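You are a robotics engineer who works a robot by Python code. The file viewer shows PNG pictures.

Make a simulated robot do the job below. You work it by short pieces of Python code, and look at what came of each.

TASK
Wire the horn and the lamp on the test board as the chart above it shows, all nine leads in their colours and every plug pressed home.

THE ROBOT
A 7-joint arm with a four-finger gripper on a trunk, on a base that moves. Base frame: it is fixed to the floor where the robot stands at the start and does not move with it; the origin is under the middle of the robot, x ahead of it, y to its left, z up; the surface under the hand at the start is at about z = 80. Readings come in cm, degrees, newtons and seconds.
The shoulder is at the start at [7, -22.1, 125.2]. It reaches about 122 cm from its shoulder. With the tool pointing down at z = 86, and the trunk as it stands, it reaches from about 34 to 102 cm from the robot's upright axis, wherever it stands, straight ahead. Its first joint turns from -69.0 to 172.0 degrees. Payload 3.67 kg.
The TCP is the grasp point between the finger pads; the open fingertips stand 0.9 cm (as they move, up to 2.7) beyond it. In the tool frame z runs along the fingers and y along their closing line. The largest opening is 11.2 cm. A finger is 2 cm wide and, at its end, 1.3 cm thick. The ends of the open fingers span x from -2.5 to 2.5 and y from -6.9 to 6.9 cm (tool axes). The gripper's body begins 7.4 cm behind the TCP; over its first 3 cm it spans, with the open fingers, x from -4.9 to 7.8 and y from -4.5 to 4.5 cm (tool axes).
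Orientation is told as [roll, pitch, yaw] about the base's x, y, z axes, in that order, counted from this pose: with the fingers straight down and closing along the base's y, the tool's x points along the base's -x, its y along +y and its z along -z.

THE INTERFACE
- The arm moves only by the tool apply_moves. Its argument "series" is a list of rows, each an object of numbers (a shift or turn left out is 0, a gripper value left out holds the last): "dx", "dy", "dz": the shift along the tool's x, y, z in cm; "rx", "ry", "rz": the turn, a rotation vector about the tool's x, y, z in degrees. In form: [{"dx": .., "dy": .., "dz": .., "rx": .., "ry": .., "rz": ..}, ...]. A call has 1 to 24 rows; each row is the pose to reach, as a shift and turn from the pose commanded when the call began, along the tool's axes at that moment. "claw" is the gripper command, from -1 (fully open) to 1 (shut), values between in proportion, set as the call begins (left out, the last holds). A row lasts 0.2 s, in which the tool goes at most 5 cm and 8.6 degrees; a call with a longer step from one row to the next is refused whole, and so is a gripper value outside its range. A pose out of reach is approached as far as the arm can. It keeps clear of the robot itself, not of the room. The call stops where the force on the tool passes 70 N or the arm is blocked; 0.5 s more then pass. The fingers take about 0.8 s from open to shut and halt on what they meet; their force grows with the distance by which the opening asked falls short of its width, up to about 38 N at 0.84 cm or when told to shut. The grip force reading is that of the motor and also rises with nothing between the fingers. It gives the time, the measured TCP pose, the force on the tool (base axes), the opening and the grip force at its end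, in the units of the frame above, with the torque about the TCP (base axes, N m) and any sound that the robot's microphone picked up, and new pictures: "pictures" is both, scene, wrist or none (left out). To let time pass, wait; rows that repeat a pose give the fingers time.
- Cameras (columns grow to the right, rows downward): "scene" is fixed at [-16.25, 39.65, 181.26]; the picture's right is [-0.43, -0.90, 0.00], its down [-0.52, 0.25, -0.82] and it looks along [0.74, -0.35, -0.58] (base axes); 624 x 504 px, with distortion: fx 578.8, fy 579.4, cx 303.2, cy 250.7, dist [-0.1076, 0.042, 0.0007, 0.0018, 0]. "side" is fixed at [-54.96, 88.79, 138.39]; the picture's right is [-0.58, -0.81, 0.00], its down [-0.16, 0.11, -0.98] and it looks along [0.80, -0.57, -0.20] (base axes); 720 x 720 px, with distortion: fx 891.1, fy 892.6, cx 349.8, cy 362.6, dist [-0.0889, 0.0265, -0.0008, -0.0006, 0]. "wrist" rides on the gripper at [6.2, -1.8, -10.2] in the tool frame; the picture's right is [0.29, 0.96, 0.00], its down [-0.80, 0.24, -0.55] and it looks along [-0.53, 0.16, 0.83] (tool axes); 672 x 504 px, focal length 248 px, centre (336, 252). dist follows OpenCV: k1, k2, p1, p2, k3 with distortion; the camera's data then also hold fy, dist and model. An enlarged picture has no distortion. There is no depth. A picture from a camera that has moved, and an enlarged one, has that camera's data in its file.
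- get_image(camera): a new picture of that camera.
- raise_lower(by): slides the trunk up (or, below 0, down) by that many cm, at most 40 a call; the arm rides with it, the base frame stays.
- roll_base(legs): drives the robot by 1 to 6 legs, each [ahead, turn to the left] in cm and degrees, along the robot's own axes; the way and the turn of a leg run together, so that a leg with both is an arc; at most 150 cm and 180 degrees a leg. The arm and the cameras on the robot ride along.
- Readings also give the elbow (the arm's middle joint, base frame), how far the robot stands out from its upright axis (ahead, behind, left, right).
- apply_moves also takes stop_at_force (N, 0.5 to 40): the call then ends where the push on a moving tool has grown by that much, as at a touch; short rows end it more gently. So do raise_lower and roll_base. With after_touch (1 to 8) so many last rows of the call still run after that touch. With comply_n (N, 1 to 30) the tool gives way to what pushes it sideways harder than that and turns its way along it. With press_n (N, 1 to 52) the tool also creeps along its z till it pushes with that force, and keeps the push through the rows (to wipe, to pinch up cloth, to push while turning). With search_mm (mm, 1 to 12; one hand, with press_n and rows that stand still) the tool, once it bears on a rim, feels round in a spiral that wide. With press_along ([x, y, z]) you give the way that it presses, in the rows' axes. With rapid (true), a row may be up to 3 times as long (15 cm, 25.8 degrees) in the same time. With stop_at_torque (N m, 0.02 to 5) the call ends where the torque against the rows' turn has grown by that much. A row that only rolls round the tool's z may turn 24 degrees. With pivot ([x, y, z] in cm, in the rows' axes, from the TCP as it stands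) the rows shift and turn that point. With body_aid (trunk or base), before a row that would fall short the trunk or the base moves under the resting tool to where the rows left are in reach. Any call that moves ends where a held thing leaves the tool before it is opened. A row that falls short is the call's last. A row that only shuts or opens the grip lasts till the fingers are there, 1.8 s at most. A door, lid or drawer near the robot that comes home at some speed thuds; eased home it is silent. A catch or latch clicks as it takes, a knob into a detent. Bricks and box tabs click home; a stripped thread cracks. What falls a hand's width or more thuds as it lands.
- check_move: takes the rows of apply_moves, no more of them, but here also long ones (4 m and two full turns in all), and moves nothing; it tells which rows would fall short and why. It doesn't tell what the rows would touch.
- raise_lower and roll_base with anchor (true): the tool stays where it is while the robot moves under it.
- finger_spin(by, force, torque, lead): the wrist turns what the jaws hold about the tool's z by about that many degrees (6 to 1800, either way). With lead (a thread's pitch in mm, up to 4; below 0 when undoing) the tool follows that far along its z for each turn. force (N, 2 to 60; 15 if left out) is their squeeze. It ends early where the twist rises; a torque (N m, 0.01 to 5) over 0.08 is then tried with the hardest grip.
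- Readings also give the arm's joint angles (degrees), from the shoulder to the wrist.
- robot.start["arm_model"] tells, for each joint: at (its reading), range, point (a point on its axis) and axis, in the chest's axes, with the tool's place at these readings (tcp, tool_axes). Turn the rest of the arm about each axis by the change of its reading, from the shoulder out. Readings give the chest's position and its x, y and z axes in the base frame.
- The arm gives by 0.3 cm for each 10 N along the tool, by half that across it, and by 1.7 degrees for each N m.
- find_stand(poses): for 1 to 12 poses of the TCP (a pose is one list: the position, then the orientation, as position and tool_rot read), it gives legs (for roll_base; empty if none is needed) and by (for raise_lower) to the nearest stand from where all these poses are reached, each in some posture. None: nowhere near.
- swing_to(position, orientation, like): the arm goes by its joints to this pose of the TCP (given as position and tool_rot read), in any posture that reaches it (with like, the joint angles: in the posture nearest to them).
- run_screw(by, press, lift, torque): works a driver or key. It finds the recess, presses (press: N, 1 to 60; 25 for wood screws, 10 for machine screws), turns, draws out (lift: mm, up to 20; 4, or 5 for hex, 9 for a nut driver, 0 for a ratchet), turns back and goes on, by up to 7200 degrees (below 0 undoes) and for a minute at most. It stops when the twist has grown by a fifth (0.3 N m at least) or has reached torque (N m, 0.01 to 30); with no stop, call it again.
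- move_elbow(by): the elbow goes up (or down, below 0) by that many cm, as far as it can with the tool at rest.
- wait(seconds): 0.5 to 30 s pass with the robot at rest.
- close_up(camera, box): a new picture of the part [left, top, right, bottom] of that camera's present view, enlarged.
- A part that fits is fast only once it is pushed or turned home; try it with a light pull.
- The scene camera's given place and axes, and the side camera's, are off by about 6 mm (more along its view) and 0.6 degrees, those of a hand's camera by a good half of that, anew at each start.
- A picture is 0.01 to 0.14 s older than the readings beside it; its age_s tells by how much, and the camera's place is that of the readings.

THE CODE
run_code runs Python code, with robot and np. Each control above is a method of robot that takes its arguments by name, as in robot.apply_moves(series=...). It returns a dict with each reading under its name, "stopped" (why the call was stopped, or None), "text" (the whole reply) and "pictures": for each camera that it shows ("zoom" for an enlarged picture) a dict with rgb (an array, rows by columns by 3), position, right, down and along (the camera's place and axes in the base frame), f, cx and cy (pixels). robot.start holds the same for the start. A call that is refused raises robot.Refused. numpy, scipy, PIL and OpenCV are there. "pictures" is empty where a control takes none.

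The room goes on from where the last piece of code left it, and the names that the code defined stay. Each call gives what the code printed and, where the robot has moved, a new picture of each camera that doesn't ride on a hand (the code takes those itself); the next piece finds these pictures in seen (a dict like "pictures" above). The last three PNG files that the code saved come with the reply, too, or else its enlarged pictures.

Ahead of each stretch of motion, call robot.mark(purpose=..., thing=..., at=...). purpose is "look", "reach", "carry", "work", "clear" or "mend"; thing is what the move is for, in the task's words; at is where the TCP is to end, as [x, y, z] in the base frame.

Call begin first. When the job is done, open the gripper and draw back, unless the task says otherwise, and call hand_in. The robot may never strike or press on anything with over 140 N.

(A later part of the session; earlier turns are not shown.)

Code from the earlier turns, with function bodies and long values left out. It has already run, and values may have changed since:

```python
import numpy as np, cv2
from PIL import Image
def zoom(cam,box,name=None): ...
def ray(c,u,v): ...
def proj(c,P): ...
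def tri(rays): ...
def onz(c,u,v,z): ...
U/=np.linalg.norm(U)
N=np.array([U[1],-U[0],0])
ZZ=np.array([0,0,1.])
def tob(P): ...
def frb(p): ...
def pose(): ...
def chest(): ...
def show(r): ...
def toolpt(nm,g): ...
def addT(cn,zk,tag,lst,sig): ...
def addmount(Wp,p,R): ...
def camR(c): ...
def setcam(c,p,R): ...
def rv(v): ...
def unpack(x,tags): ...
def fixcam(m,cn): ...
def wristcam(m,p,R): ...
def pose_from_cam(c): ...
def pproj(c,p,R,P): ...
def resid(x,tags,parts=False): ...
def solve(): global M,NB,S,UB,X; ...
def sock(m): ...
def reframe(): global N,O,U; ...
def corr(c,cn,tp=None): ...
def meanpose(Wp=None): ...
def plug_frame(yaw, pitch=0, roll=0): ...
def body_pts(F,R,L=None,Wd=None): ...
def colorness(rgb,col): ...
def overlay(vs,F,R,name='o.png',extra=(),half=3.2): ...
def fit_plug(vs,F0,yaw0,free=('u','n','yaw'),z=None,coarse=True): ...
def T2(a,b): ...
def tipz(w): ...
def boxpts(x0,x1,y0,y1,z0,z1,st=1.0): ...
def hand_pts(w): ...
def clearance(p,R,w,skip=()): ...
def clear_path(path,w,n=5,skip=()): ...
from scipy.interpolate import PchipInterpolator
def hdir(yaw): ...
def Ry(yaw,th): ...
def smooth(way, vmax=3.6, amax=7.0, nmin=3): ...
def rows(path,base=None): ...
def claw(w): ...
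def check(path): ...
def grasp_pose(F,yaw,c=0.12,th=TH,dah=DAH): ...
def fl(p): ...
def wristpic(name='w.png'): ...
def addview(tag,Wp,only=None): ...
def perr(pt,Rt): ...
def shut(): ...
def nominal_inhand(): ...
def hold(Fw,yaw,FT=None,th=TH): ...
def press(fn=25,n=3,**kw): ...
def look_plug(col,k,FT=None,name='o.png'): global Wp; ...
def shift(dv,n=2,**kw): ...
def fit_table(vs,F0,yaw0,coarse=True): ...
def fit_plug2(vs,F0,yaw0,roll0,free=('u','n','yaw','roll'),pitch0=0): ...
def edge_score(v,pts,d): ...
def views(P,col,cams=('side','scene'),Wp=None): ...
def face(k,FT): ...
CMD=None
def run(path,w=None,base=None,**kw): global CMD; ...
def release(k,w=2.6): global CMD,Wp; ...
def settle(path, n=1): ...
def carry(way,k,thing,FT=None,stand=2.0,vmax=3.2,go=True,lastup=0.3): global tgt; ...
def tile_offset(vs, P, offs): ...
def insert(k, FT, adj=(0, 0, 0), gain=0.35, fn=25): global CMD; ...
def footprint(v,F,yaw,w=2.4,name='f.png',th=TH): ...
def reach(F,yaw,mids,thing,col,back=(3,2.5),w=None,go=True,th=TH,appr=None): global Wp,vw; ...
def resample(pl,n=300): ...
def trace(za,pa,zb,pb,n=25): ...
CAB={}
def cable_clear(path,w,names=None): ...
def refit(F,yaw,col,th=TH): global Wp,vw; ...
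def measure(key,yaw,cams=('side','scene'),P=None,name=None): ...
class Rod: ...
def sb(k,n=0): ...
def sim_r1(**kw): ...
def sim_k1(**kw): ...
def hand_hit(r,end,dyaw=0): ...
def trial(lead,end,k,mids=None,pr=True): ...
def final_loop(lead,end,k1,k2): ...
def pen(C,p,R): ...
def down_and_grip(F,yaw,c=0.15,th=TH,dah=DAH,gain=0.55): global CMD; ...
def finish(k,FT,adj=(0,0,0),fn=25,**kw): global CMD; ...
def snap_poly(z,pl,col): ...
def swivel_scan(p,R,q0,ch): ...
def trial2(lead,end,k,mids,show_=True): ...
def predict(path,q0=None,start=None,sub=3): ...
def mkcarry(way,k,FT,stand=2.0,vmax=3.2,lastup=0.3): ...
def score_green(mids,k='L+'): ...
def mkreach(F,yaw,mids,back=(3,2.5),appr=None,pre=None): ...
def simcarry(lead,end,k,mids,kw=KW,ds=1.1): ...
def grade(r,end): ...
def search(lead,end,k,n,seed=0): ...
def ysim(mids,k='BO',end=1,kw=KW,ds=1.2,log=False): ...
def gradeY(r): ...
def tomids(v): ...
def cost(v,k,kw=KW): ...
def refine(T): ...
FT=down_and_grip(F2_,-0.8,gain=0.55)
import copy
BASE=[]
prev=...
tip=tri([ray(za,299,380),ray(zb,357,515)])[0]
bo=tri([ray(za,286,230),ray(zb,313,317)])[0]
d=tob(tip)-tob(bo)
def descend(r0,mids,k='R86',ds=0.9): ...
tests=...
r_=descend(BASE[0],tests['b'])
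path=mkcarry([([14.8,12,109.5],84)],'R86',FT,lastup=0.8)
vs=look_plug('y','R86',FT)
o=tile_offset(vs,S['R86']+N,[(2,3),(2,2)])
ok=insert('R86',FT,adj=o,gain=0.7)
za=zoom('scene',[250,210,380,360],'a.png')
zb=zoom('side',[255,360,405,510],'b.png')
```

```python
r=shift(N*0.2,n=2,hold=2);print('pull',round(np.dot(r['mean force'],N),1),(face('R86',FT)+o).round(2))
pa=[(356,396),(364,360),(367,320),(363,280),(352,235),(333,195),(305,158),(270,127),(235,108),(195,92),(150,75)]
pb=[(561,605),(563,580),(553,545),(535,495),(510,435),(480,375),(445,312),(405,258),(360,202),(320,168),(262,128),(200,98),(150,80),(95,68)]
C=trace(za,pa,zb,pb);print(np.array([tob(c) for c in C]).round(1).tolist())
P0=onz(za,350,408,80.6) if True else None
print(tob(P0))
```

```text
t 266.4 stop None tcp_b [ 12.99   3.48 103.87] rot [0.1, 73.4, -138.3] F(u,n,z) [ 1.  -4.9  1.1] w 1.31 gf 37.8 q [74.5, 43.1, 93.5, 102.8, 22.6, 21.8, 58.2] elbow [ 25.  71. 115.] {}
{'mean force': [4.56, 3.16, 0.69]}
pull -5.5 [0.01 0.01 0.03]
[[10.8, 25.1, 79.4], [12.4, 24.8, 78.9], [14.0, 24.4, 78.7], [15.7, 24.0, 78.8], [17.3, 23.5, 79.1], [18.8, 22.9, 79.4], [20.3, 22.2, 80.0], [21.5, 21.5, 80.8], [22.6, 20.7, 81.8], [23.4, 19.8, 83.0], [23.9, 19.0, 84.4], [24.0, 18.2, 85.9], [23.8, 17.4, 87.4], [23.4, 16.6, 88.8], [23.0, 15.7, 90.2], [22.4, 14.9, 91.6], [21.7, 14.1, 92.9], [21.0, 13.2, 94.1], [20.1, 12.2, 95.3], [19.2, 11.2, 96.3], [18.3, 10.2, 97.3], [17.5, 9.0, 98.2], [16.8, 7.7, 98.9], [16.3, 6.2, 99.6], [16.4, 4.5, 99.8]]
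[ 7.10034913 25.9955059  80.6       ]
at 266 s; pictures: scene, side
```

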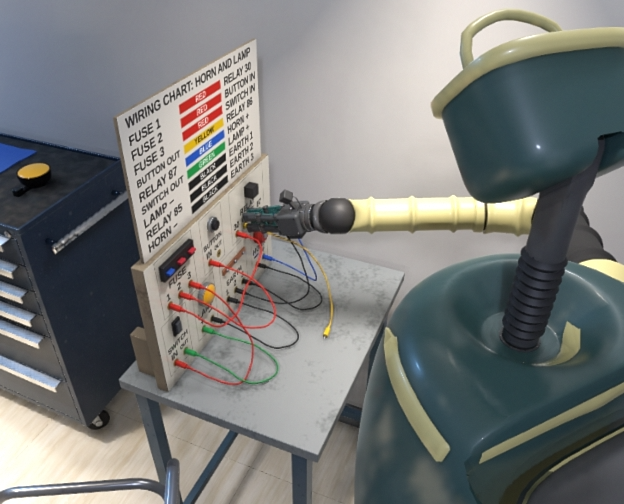

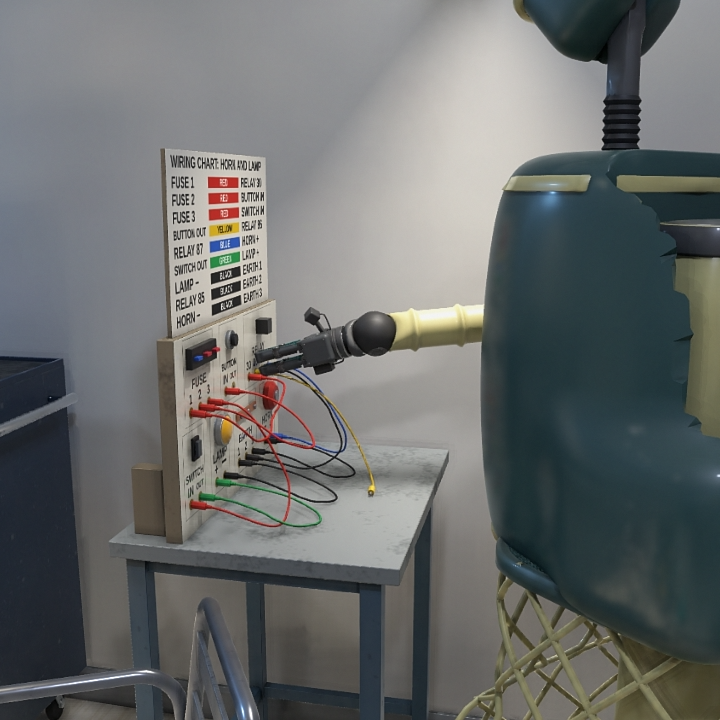

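```python
release('R86',2.4)
Fy,yy,im=measure('yL',186,P=frb([6.3,26.2,80.6]),name='o.png')
try:
    C=trace(corr(za,'scene'),pa,corr(zb,'side'),pb);print(np.array([tob(c) for c in C]).round(1).tolist())
except Exception as e: print(e)
```

```text
t 267.3 stop None tcp_b [ 12.97   3.62 103.79] rot [-0.1, 73.3, -138.6] F(u,n,z) [-0.3  0.3 -0.7] w 2.35 gf 0.1 q [74.4, 43.3, 93.5, 102.9, 22.5, 21.8, 58.2] elbow [ 25.  71. 115.] {}
yL {'u': 4.01, 'n': 25.88, 'dz': 0.0, 'yaw': 186.19, 'pitch': 0.0, 'roll': 24.4, 'z': 80.65} 0.53
[[7.8, 25.4, 80.7], [9.4, 25.0, 80.8], [10.9, 24.7, 81.0], [12.4, 24.2, 81.1], [13.9, 23.7, 81.3], [15.3, 23.1, 81.6], [16.6, 22.4, 82.3], [17.8, 21.7, 83.1], [18.8, 20.9, 84.1], [19.5, 20.1, 85.2], [19.9, 19.3, 86.5], [19.9, 18.5, 87.9], [19.7, 17.7, 89.3], [19.5, 16.9, 90.6], [19.1, 16.0, 91.9], [18.6, 15.2, 93.2], [17.9, 14.5, 94.4], [17.2, 13.6, 95.6], [16.5, 12.6, 96.6], [15.7, 11.7, 97.6], [14.8, 10.6, 98.5], [14.1, 9.5, 99.3], [13.5, 8.2, 100.0], [13.0, 6.8, 100.6], [13.1, 5.2, 100.7]]
at 267 s; pictures: scene, side, o.png
```

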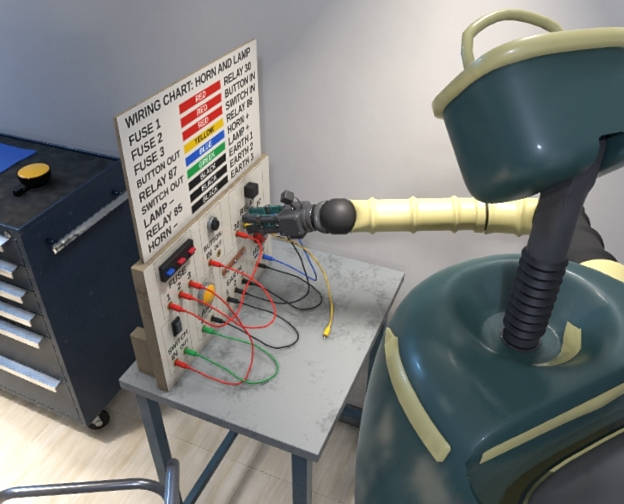

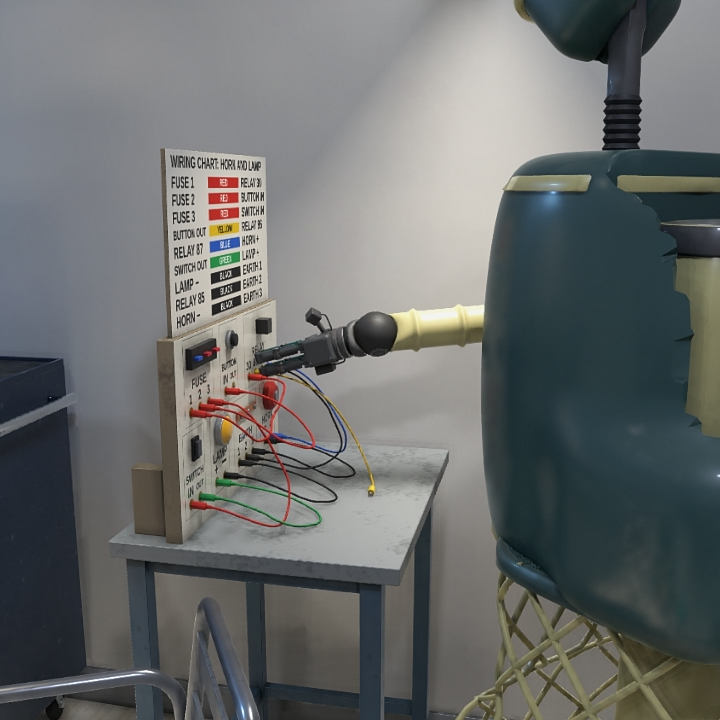

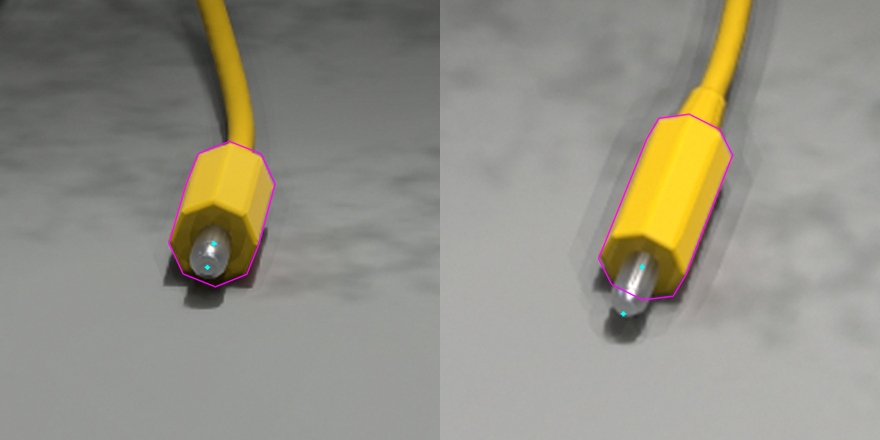

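```python
CAB['y']=np.concatenate([C[2:],[S['R86']+N*3]])
for hy in(176,180,183):
    Fv=Fy-hdir(yy)*0.5+hdir(hy)*0.5
    g=grasp_pose(Fv,hy,c=.15);print(hy,{k:min(pen(c,*g).values()) for k,c in CAB.items() if k in('k3','b')},pen(CAB['y'],*g))
hy=180;Fv=Fy-hdir(yy)*0.5+hdir(hy)*0.5
path,pg=mkreach(Fv,hy,[([12,15,105],112),([9.5,25,96],163)],back=(3.5,1.8))
print(len(path),predict(path),clear_path(path,2.8,skip=('R86',)),cable_clear(path[2:],2.8))
print([predict(path[:i])[0].astype(int).tolist() for i in range(3,len(path),3)]);check(path)
```

```text
176 {'b': 4.9, 'k3': 3.9} {'fing': 0.6, 'body': 0.6, 'cam': 10.0, 'neck': 2.9, 'ball': 7.8}
180 {'b': 4.0, 'k3': 3.4} {'fing': 0.7, 'body': 0.2, 'cam': 9.3, 'neck': 2.2, 'ball': 6.8}
183 {'b': 3.2, 'k3': 3.0} {'fing': 0.7, 'body': -0.1, 'cam': 8.7, 'neck': 1.6, 'ball': 6.0}
20 (array([ 93.,  30.,  40.,  76.,   4., -80.,  45.]), 'elbow', array([ 23.,  60., 125.]), 'err', np.float64(0.0), 'margin', 33) [('finger/plugR30', (0.7, 0)), ('finger/plugR85', (0.7, 0)), ('finger/board', (1.47, 0)), ('finger/relay', (1.67, 1)), ('finger/table', (1.74, 19))] [('y/body', (1.2, 17)), ('y/box', (1.7, 17)), ('k3/finger', (2.0, 0)), ('y/finger', (2.0, 0)), ('y/knuckle', (2.0, 17))]
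[[77, 50, 91, 110, 26, 19, 57], [104, 51, 55, 107, 34, -14, 53], [109, 48, 44, 102, 24, -37, 57], [107, 43, 40, 95, 16, -57, 56], [101, 35, 40, 83, 8, -76, 50], [94, 30, 40, 76, 4, -81, 45]]
every row is in reach
at 267 s; pictures: scene, side
```

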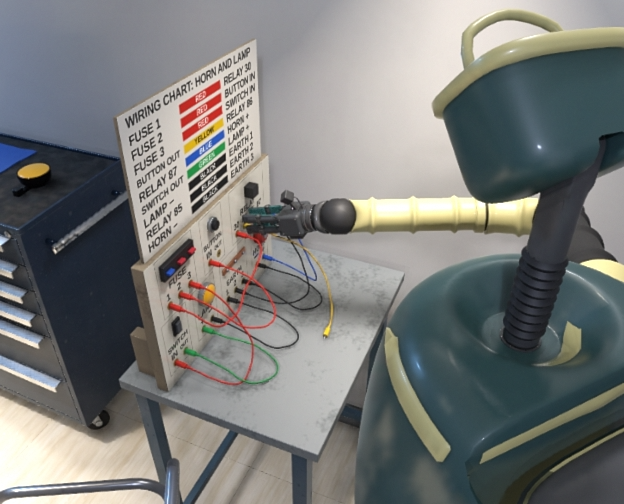

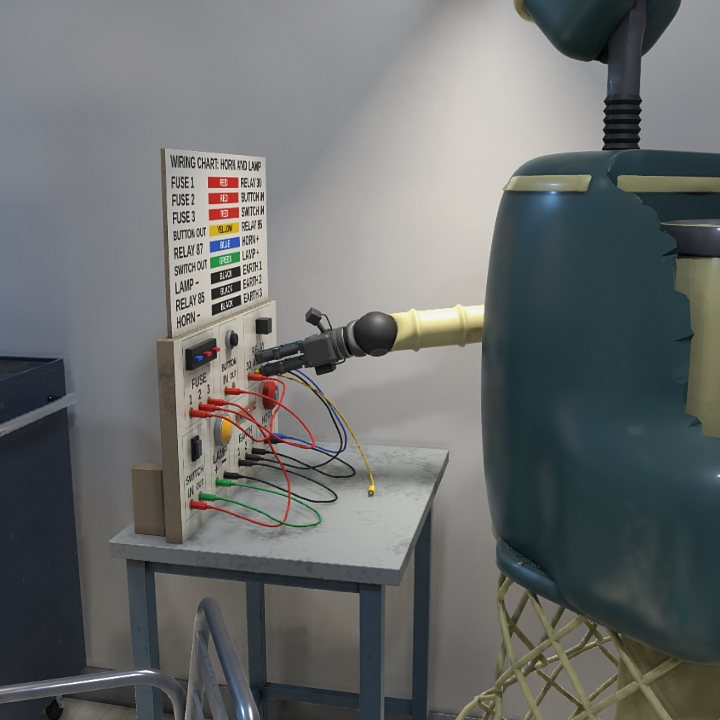

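```python
el=[predict(path[:i])[2].astype(int).tolist() for i in range(2,len(path)+1,2)];print(el)
assert max(e[0] for e in el)<31
hy=179;Fv=Fy-hdir(yy)*0.5+hdir(hy)*0.5
path,pg=mkreach(Fv,hy,[([11,15,105],110),([8.5,26,96],163)],back=(3.5,1.8))
robot.mark(purpose='reach',thing='free plug of the yellow lead',at=fl(pg))
r=run(path,w=2.8)
F2_,y2_=refit(Fy,yy,'y')
```

```text
[[26, 75, 116], [26, 79, 121], [26, 78, 132], [26, 77, 135], [26, 75, 135], [25, 72, 134], [25, 68, 132], [24, 62, 128], [23, 60, 125], [23, 60, 125]]
t 271.6 stop None tcp_b [ 7.64 25.86 85.02] rot [-1.2, 73.1, -50.8] F(u,n,z) [-0.7  0.  -0.1] w 2.74 gf 0.1 q [94.3, 29.3, 37.7, 77.0, 6.2, -79.9, 44.0] elbow [ 23.  59. 126.] {}
   meas-cmd [ 0.14 -0.01  0.11] [0.1 0.1 0.3]
{'u': 4.13, 'n': 25.86, 'dz': 0.0, 'yaw': 185.94, 'pitch': 0.0, 'roll': 26.99, 'z': 80.65} 0.69 moved [ 0.12 -0.01 -0.  ]
at 272 s; pictures: scene, side, w.png, o.png
```

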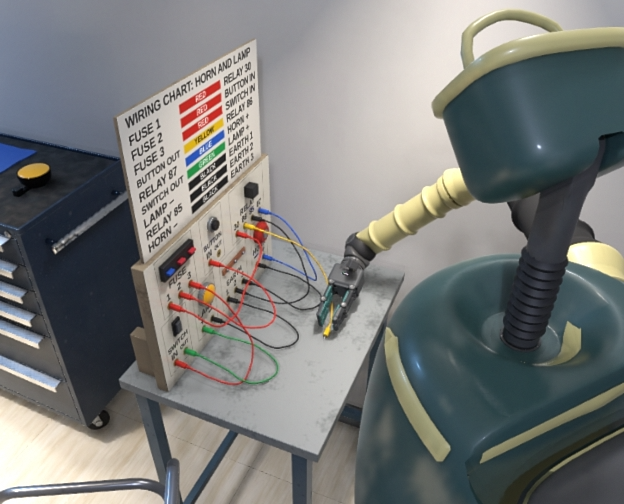

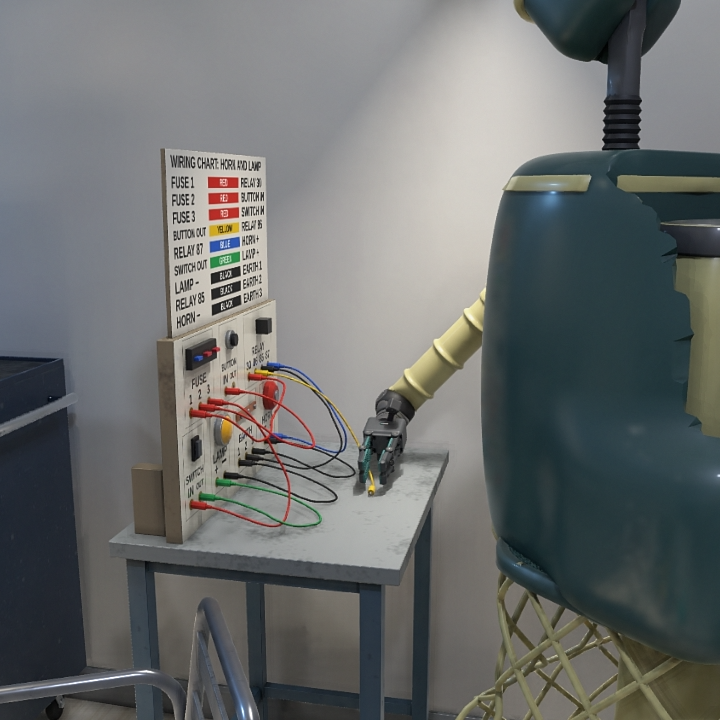

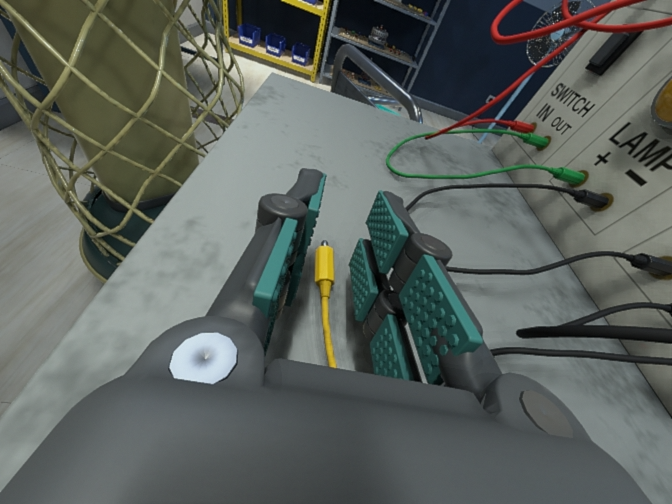

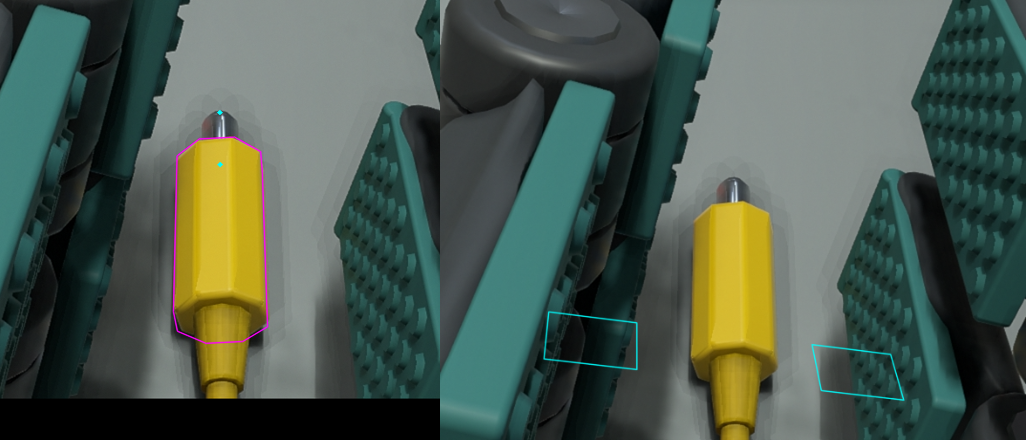

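```python
hy=180;Fv=F2_-hdir(y2_)*0.5+hdir(hy)*0.5
FT=down_and_grip(Fv,hy)
Fb=tob(Fv);CAB.pop('y')
path=mkcarry([(Fb+[-0.2,0.1,3.5],177),([1.5,23,94],148),([0,13,102],103)],'BO',FT,lastup=0.5)
print(len(path),predict(path),clear_path(path[1:],1.3),cable_clear(path,1.3))
print([predict(path[:i])[0].astype(int).tolist() for i in range(3,len(path),3)])
```

```text
t 272.4 stop None tcp_b [ 7.57 25.87 83.45] rot [-1.2, 73.3, -49.9] F(u,n,z) [-0.4  0.  -0.1] w 2.74 gf 0.0 q [92.7, 28.4, 37.6, 75.1, 5.8, -80.9, 42.9] elbow [ 22.  59. 125.] {}
   meas-cmd [-0.04  0.06  0.21] [0.  0.3 0.4]
t 273.0 stop None tcp_b [ 7.61 25.89 83.43] rot [-1.1, 73.3, -49.8] F(u,n,z) [ 0.6 -0.3 -0.9] w 1.31 gf 37.6 q [92.6, 28.4, 37.6, 75.0, 5.8, -81.0, 42.9] elbow [ 22.  59. 125.] {}
in hand [-1.62  0.    4.19] nominal [-1.54  0.    4.13]
19 (array([ 63.,  38., 104., 115.,  16.,  39.,  57.]), 'elbow', array([ 22.,  69., 107.]), 'err', np.float64(0.0), 'margin', 21) [('finger/plugBI', (1.44, 16)), ('finger/board', (2.31, 17)), ('finger/button', (2.95, 16)), ('finger/table', (3.72, 0)), ('knuckle/plugBI', (4.03, 17))] [('r3/finger', (1.8, 16)), ('r3/knuckle', (2.2, 18)), ('r2/finger', (2.3, 14)), ('r2/knuckle', (2.4, 17)), ('k3/body', (3.9, 0))]
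[[99, 34, 38, 84, 9, -73, 47], [106, 43, 39, 101, 19, -50, 51], [107, 51, 46, 114, 30, -24, 48], [81, 56, 83, 122, 38, 10, 41], [63, 45, 104, 121, 18, 36, 56], [63, 39, 104, 115, 16, 39, 57]]
at 273 s; pictures: scene, side
```

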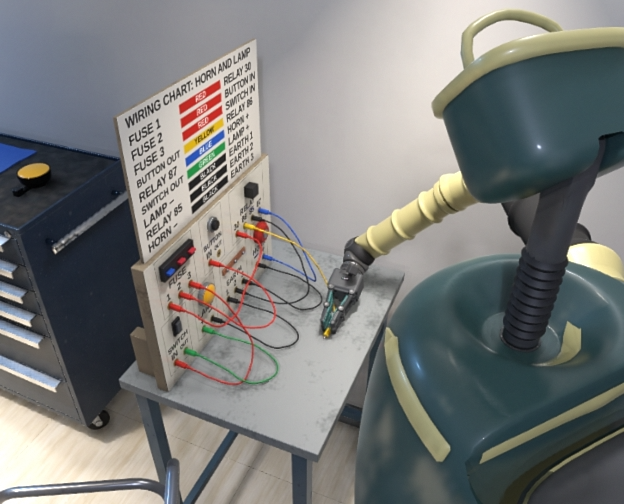

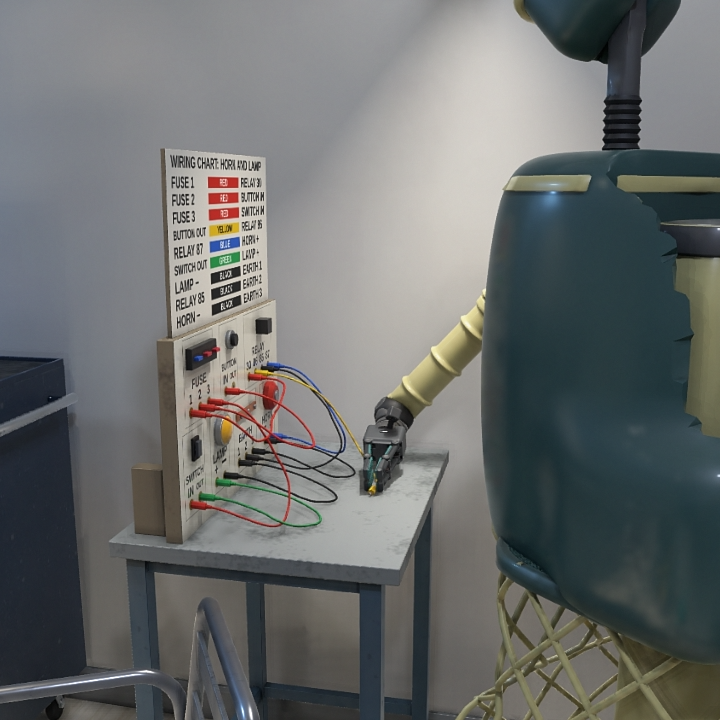

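```python
robot.mark(purpose='carry',thing='yellow plug to BUTTON OUT',at=fl(path[-1][0]))
r=run(path)
vs=look_plug('y','BO',FT)
```

```text
t 277.6 stop None tcp_b [ -0.02   5.44 104.1 ] rot [-0.1, 72.7, -138.5] F(u,n,z) [-0.1  0.7  0.2] w 1.31 gf 37.6 q [66.7, 38.8, 100.5, 114.8, 16.1, 38.1, 59.8] elbow [ 23.  69. 109.] {}
   meas-cmd [-0.02 -0.09  0.15] [ 0.3 -0.3 -0. ]
face [-0.08  1.89  0.13]
at 278 s; pictures: scene, side, o.png
```

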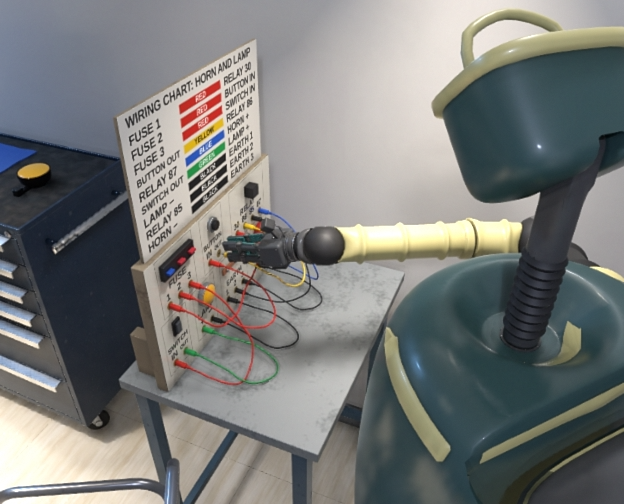

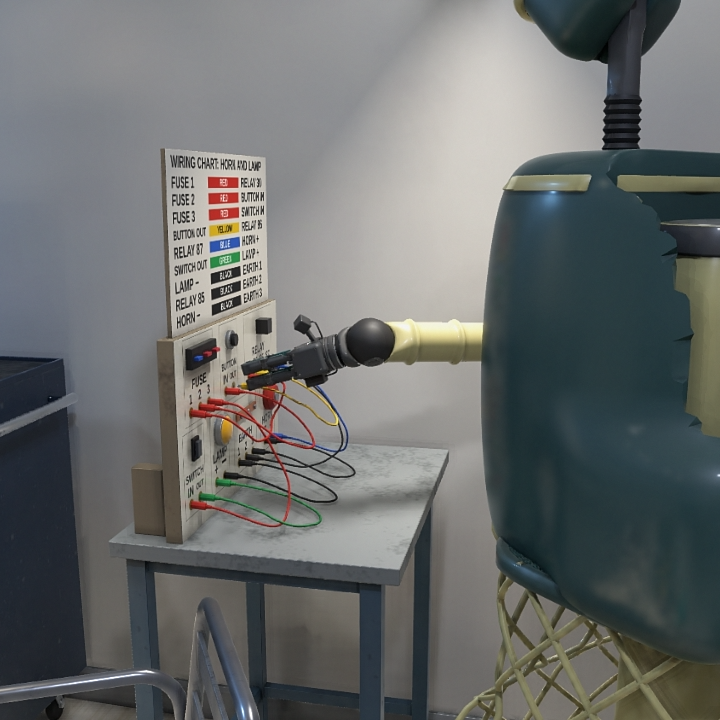

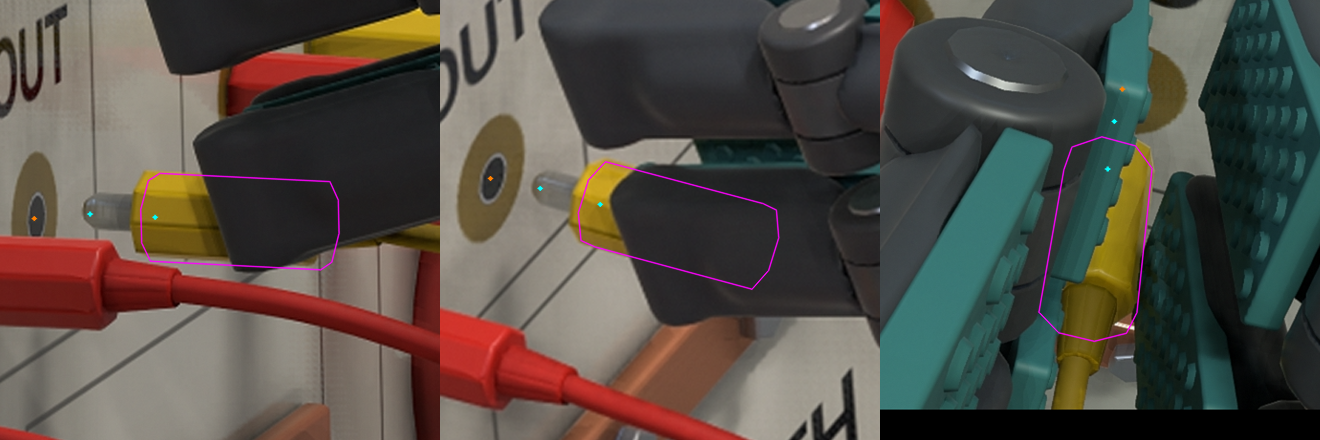

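```python
o=tile_offset(vs,S['BO']+N,[(-10,-1),(-9,-3)]);print(o.round(2))
ok=insert('BO',FT,adj=o,gain=0.7);print(ok)
```

```text
[ 0.01 -0.15  0.01]
t 279.1 stop None tcp_b [  0.13   4.21 104.  ] rot [-0.1, 72.2, -138.6] F(u,n,z) [ 0.4  4.5 -1.3] w 1.28 gf 37.3 q [67.3, 37.7, 100.1, 113.2, 16.7, 37.9, 59.5] elbow [ 22.  68. 109.] {}
   meas-cmd [0.1  0.09 0.16] [ 0.2 -0.8 -0. ]
face [0.13 0.57 0.  ]
t 279.9 stop None tcp_b [  0.01   3.56 103.92] rot [-0.1, 72.1, -138.5] F(u,n,z) [1.  9.  1.1] w 1.35 gf 37.9 q [67.6, 37.0, 99.9, 112.3, 17.0, 37.8, 59.4] elbow [ 22.  67. 110.] {}
['mean force: [-5.73, -6.85, 0.12]', 'heard: snap']
face [ 0.   -0.08 -0.08]
t 280.8 stop None tcp_b [ -0.01   3.61 103.87] rot [0.0, 72.9, -138.8] F(u,n,z) [ 3.2 -2.  -0.3] w 1.35 gf 37.8 q [66.7, 37.1, 100.5, 112.6, 15.4, 37.9, 60.1] elbow [ 22.  67. 109.] {}
{'mean force': [3.54, -1.66, 0.53]}
pull -1.6 face [ 0.   -0.08 -0.08]
True
at 281 s; pictures: scene, side
```

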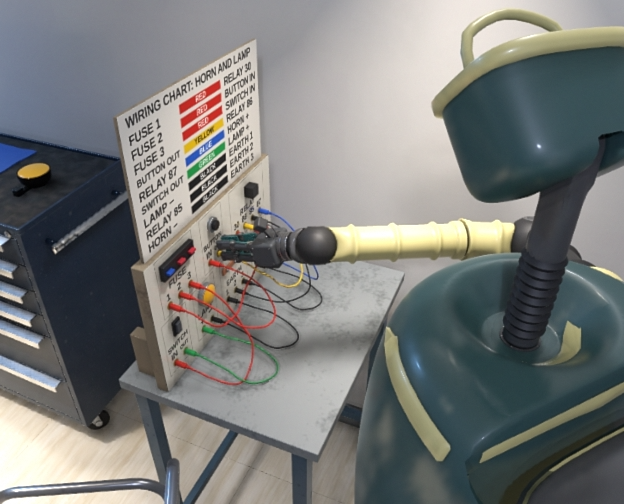

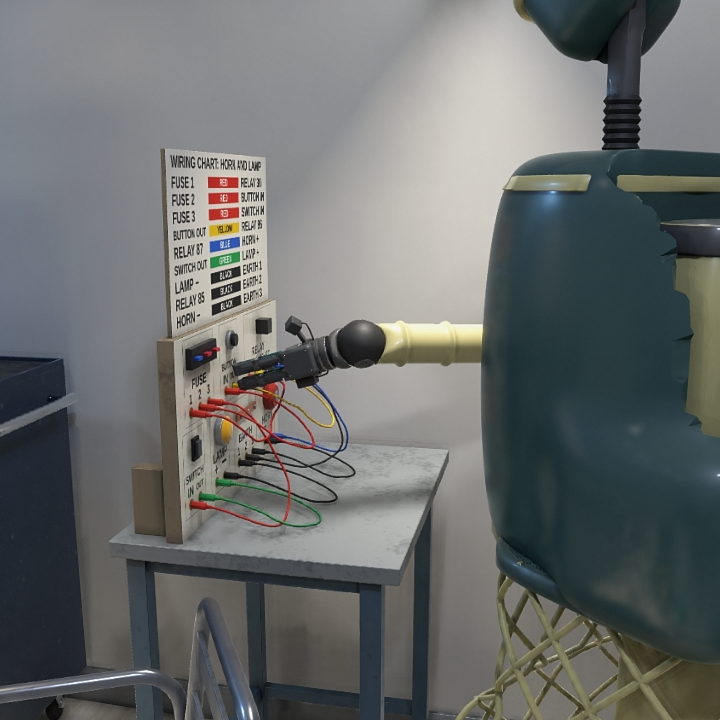

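```python
release('BO',2.4)
p,R=CMD;pe=p+N*19+ZZ*10+U*5
path=smooth([(p,R),(p+N*3.5+ZZ*1.8,R),(p+N*9+ZZ*5+U*1,R),(pe,R)])
print(len(path),predict(path),clear_path(path[:4],2.4,skip=('BO',)),clear_path(path[4:],11.2),cable_clear(path[4:],11.2))
robot.mark(purpose='clear',thing='test board',at=fl(pe))
r=run(path[:4]);r=run(path[4:],w=11.2)
za=zoom('scene',[150,185,330,385],'a.png');zb=zoom('side',[170,345,360,535],'b.png')
```

```text
t 281.5 stop None tcp_b [ -0.06   3.57 103.82] rot [-0.1, 72.9, -138.9] F(u,n,z) [ 0.  -0.4  0.3] w 2.34 gf 0.0 q [66.7, 36.9, 100.5, 112.6, 15.3, 37.9, 60.1] elbow [ 22.  67. 109.] {}
9 (array([ 73.,  61., 102., 133.,  28.,  36.,  58.]), 'elbow', array([ 25.,  87., 118.]), 'err', np.float64(0.0), 'margin', 11) [('finger/plugBI', (0.76, 0)), ('finger/board', (1.29, 0)), ('finger/button', (2.35, 1)), ('knuckle/plugBI', (3.13, 0)), ('knuckle/button', (3.72, 0))] [('finger/relay', (11.56, 0)), ('finger/button', (11.66, 0)), ('finger/fuse', (11.99, 0)), ('finger/plugBI', (12.57, 0)), ('finger/plugR30', (12.59, 0))] [('r2/finger', (9.7, 0)), ('r3/finger', (10.1, 0)), ('k3/finger', (12.1, 0)), ('r1/finger', (13.0, 0)), ('r3/knuckle', (13.3, 0))]
t 282.8 stop None tcp_b [  0.86  12.44 108.85] rot [0.0, 72.9, -138.9] F(u,n,z) [-0.7 -1.3 -1.1] w 2.34 gf 0.1 q [69.6, 46.9, 101.0, 124.3, 19.4, 40.3, 60.9] elbow [ 25.  75. 113.] {}
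   meas-cmd [-0.    0.03  0.2 ] [-0.1 -0.   0. ]
t 284.2 stop None tcp_b [  5.17  22.47 114.06] rot [-0.2, 73.1, -138.7] F(u,n,z) [-0.5  0.3  0.5] w 11.14 gf 0.1 q [74.2, 61.1, 101.4, 132.6, 28.8, 35.3, 57.6] elbow [ 26.  87. 118.] {}
   meas-cmd [ 0.26 -0.1   0.32] [ 0.3  0.2 -0. ]
at 284 s; pictures: scene, side, a.png, b.png
```

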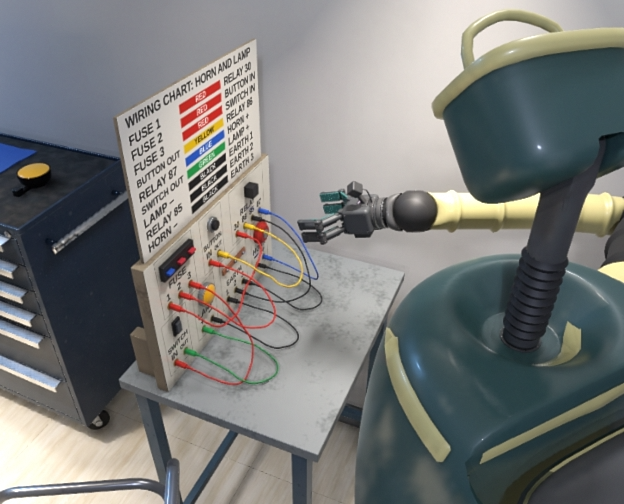

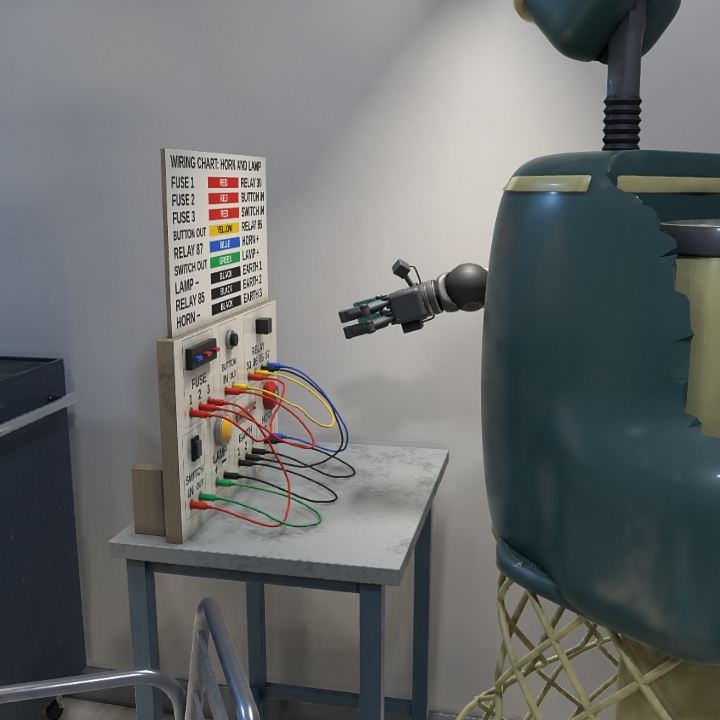

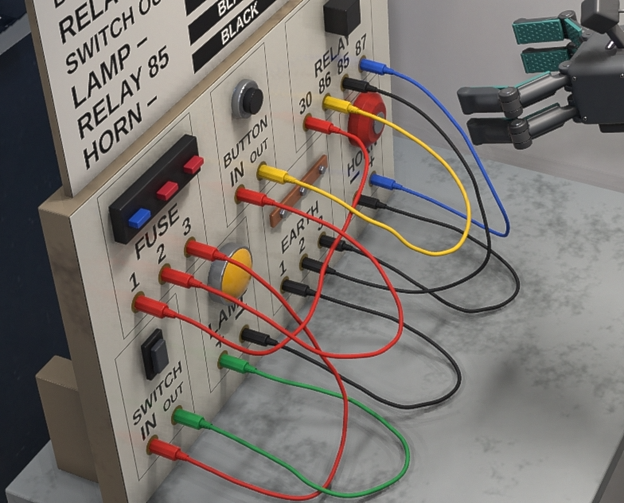

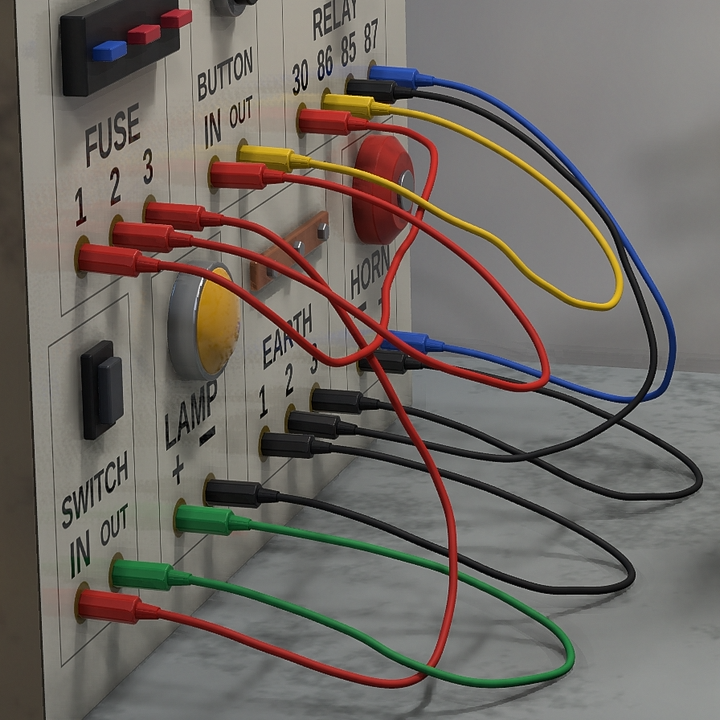

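```python
tiles=[]
for k in S:
    v=views(S[k]+N*1.0,'r',('side',))[0]
    img=v['rgb'] if 'rgb' in v else v['img']
    c=proj(v,S[k]+N*1.2)[0];h=2.4*v['ppc']
    Mx=np.array([[130/h,0,130-c[0]*130/h],[0,130/h,100-c[1]*130/h]]);t=cv2.warpAffine(np.ascontiguousarray(img),Mx,(260,200),flags=cv2.INTER_AREA)
    t=np.clip(255*(t/255.)**0.7,0,255).astype(np.uint8)
    for n_ in(0,2.6):
        q=proj(v,S[k]+N*n_)[0];q=Mx@np.r_[q,1];cv2.circle(t,(int(q[0]),int(q[1])),2,(0,255,255),-1)
    cv2.putText(t,k,(5,190),cv2.FONT_HERSHEY_SIMPLEX,0.7,(255,255,255),2);tiles.append(t)
print(len(tiles))
Image.fromarray(np.concatenate([np.concatenate(tiles[i:i+6],1) for i in(0,6,12)],0)).save('a.png')
zoom('scene',[105,35,275,275],'b.png')
w_=robot.get_image(camera='wrist')['pictures']['wrist']['rgb'];Image.fromarray(w_).resize((1008,756)).save('w.png')
```

```text
18
at 284 s; pictures: a.png, b.png, w.png
```

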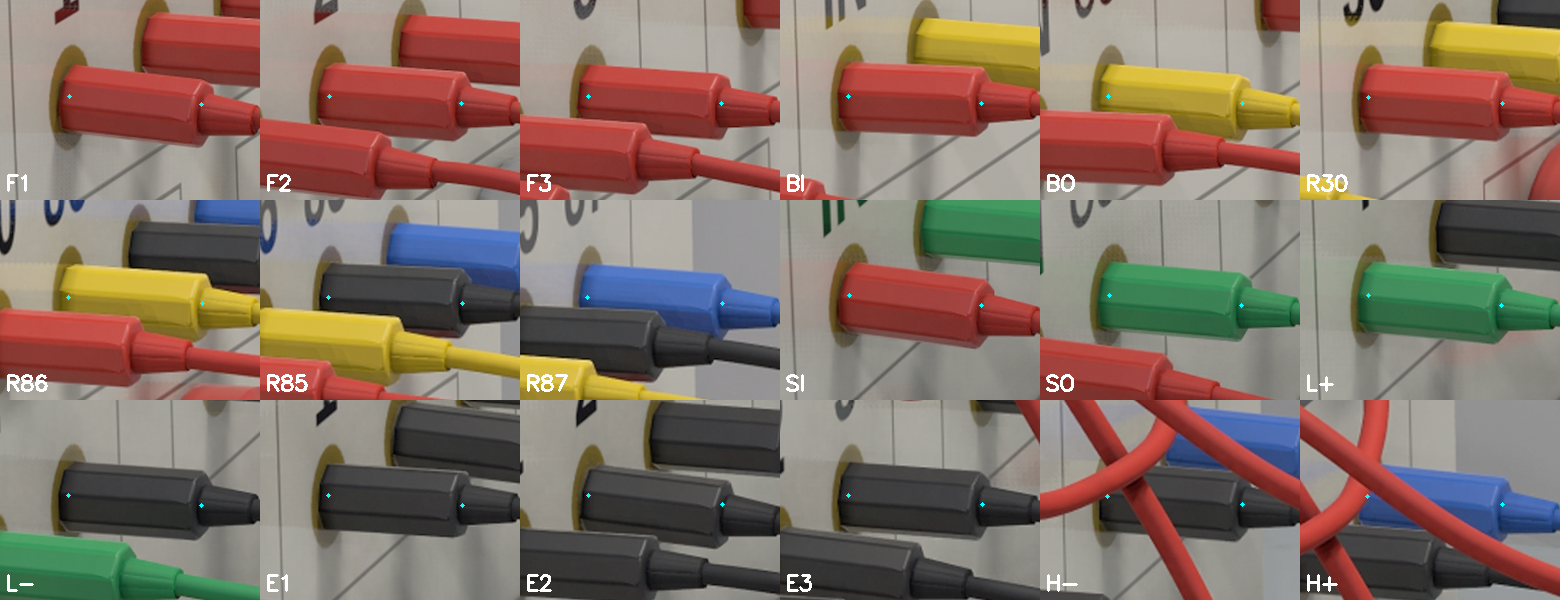

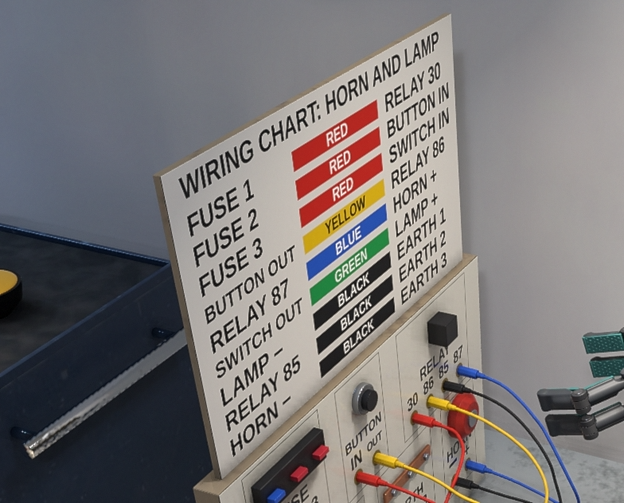

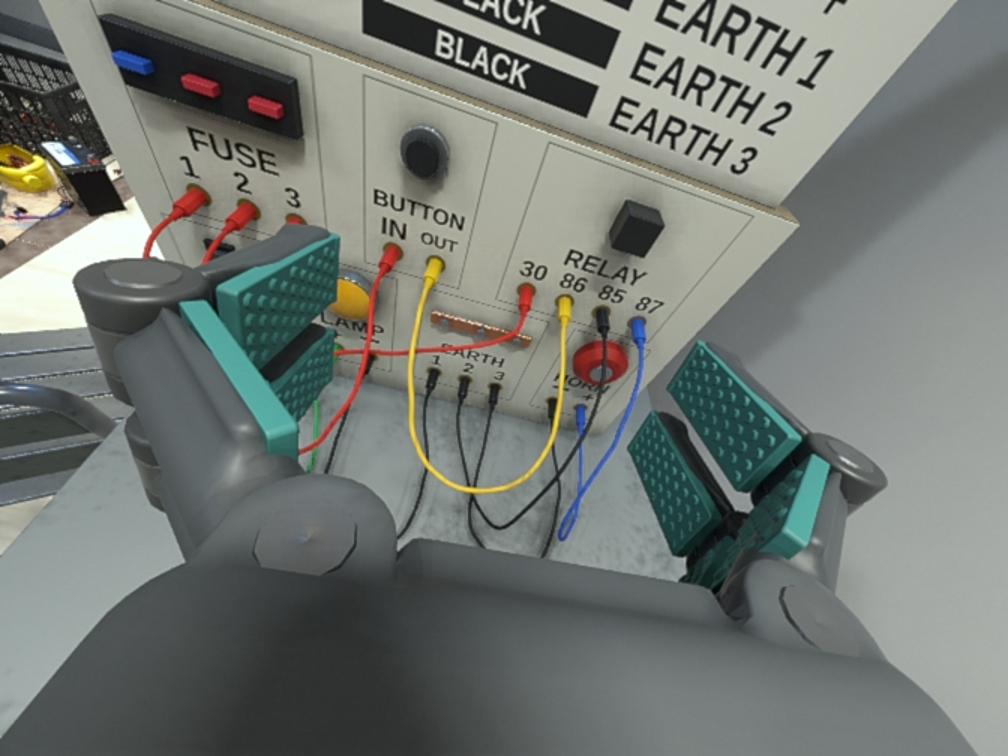

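Request:
hand_in()

```text
Handed in.
```

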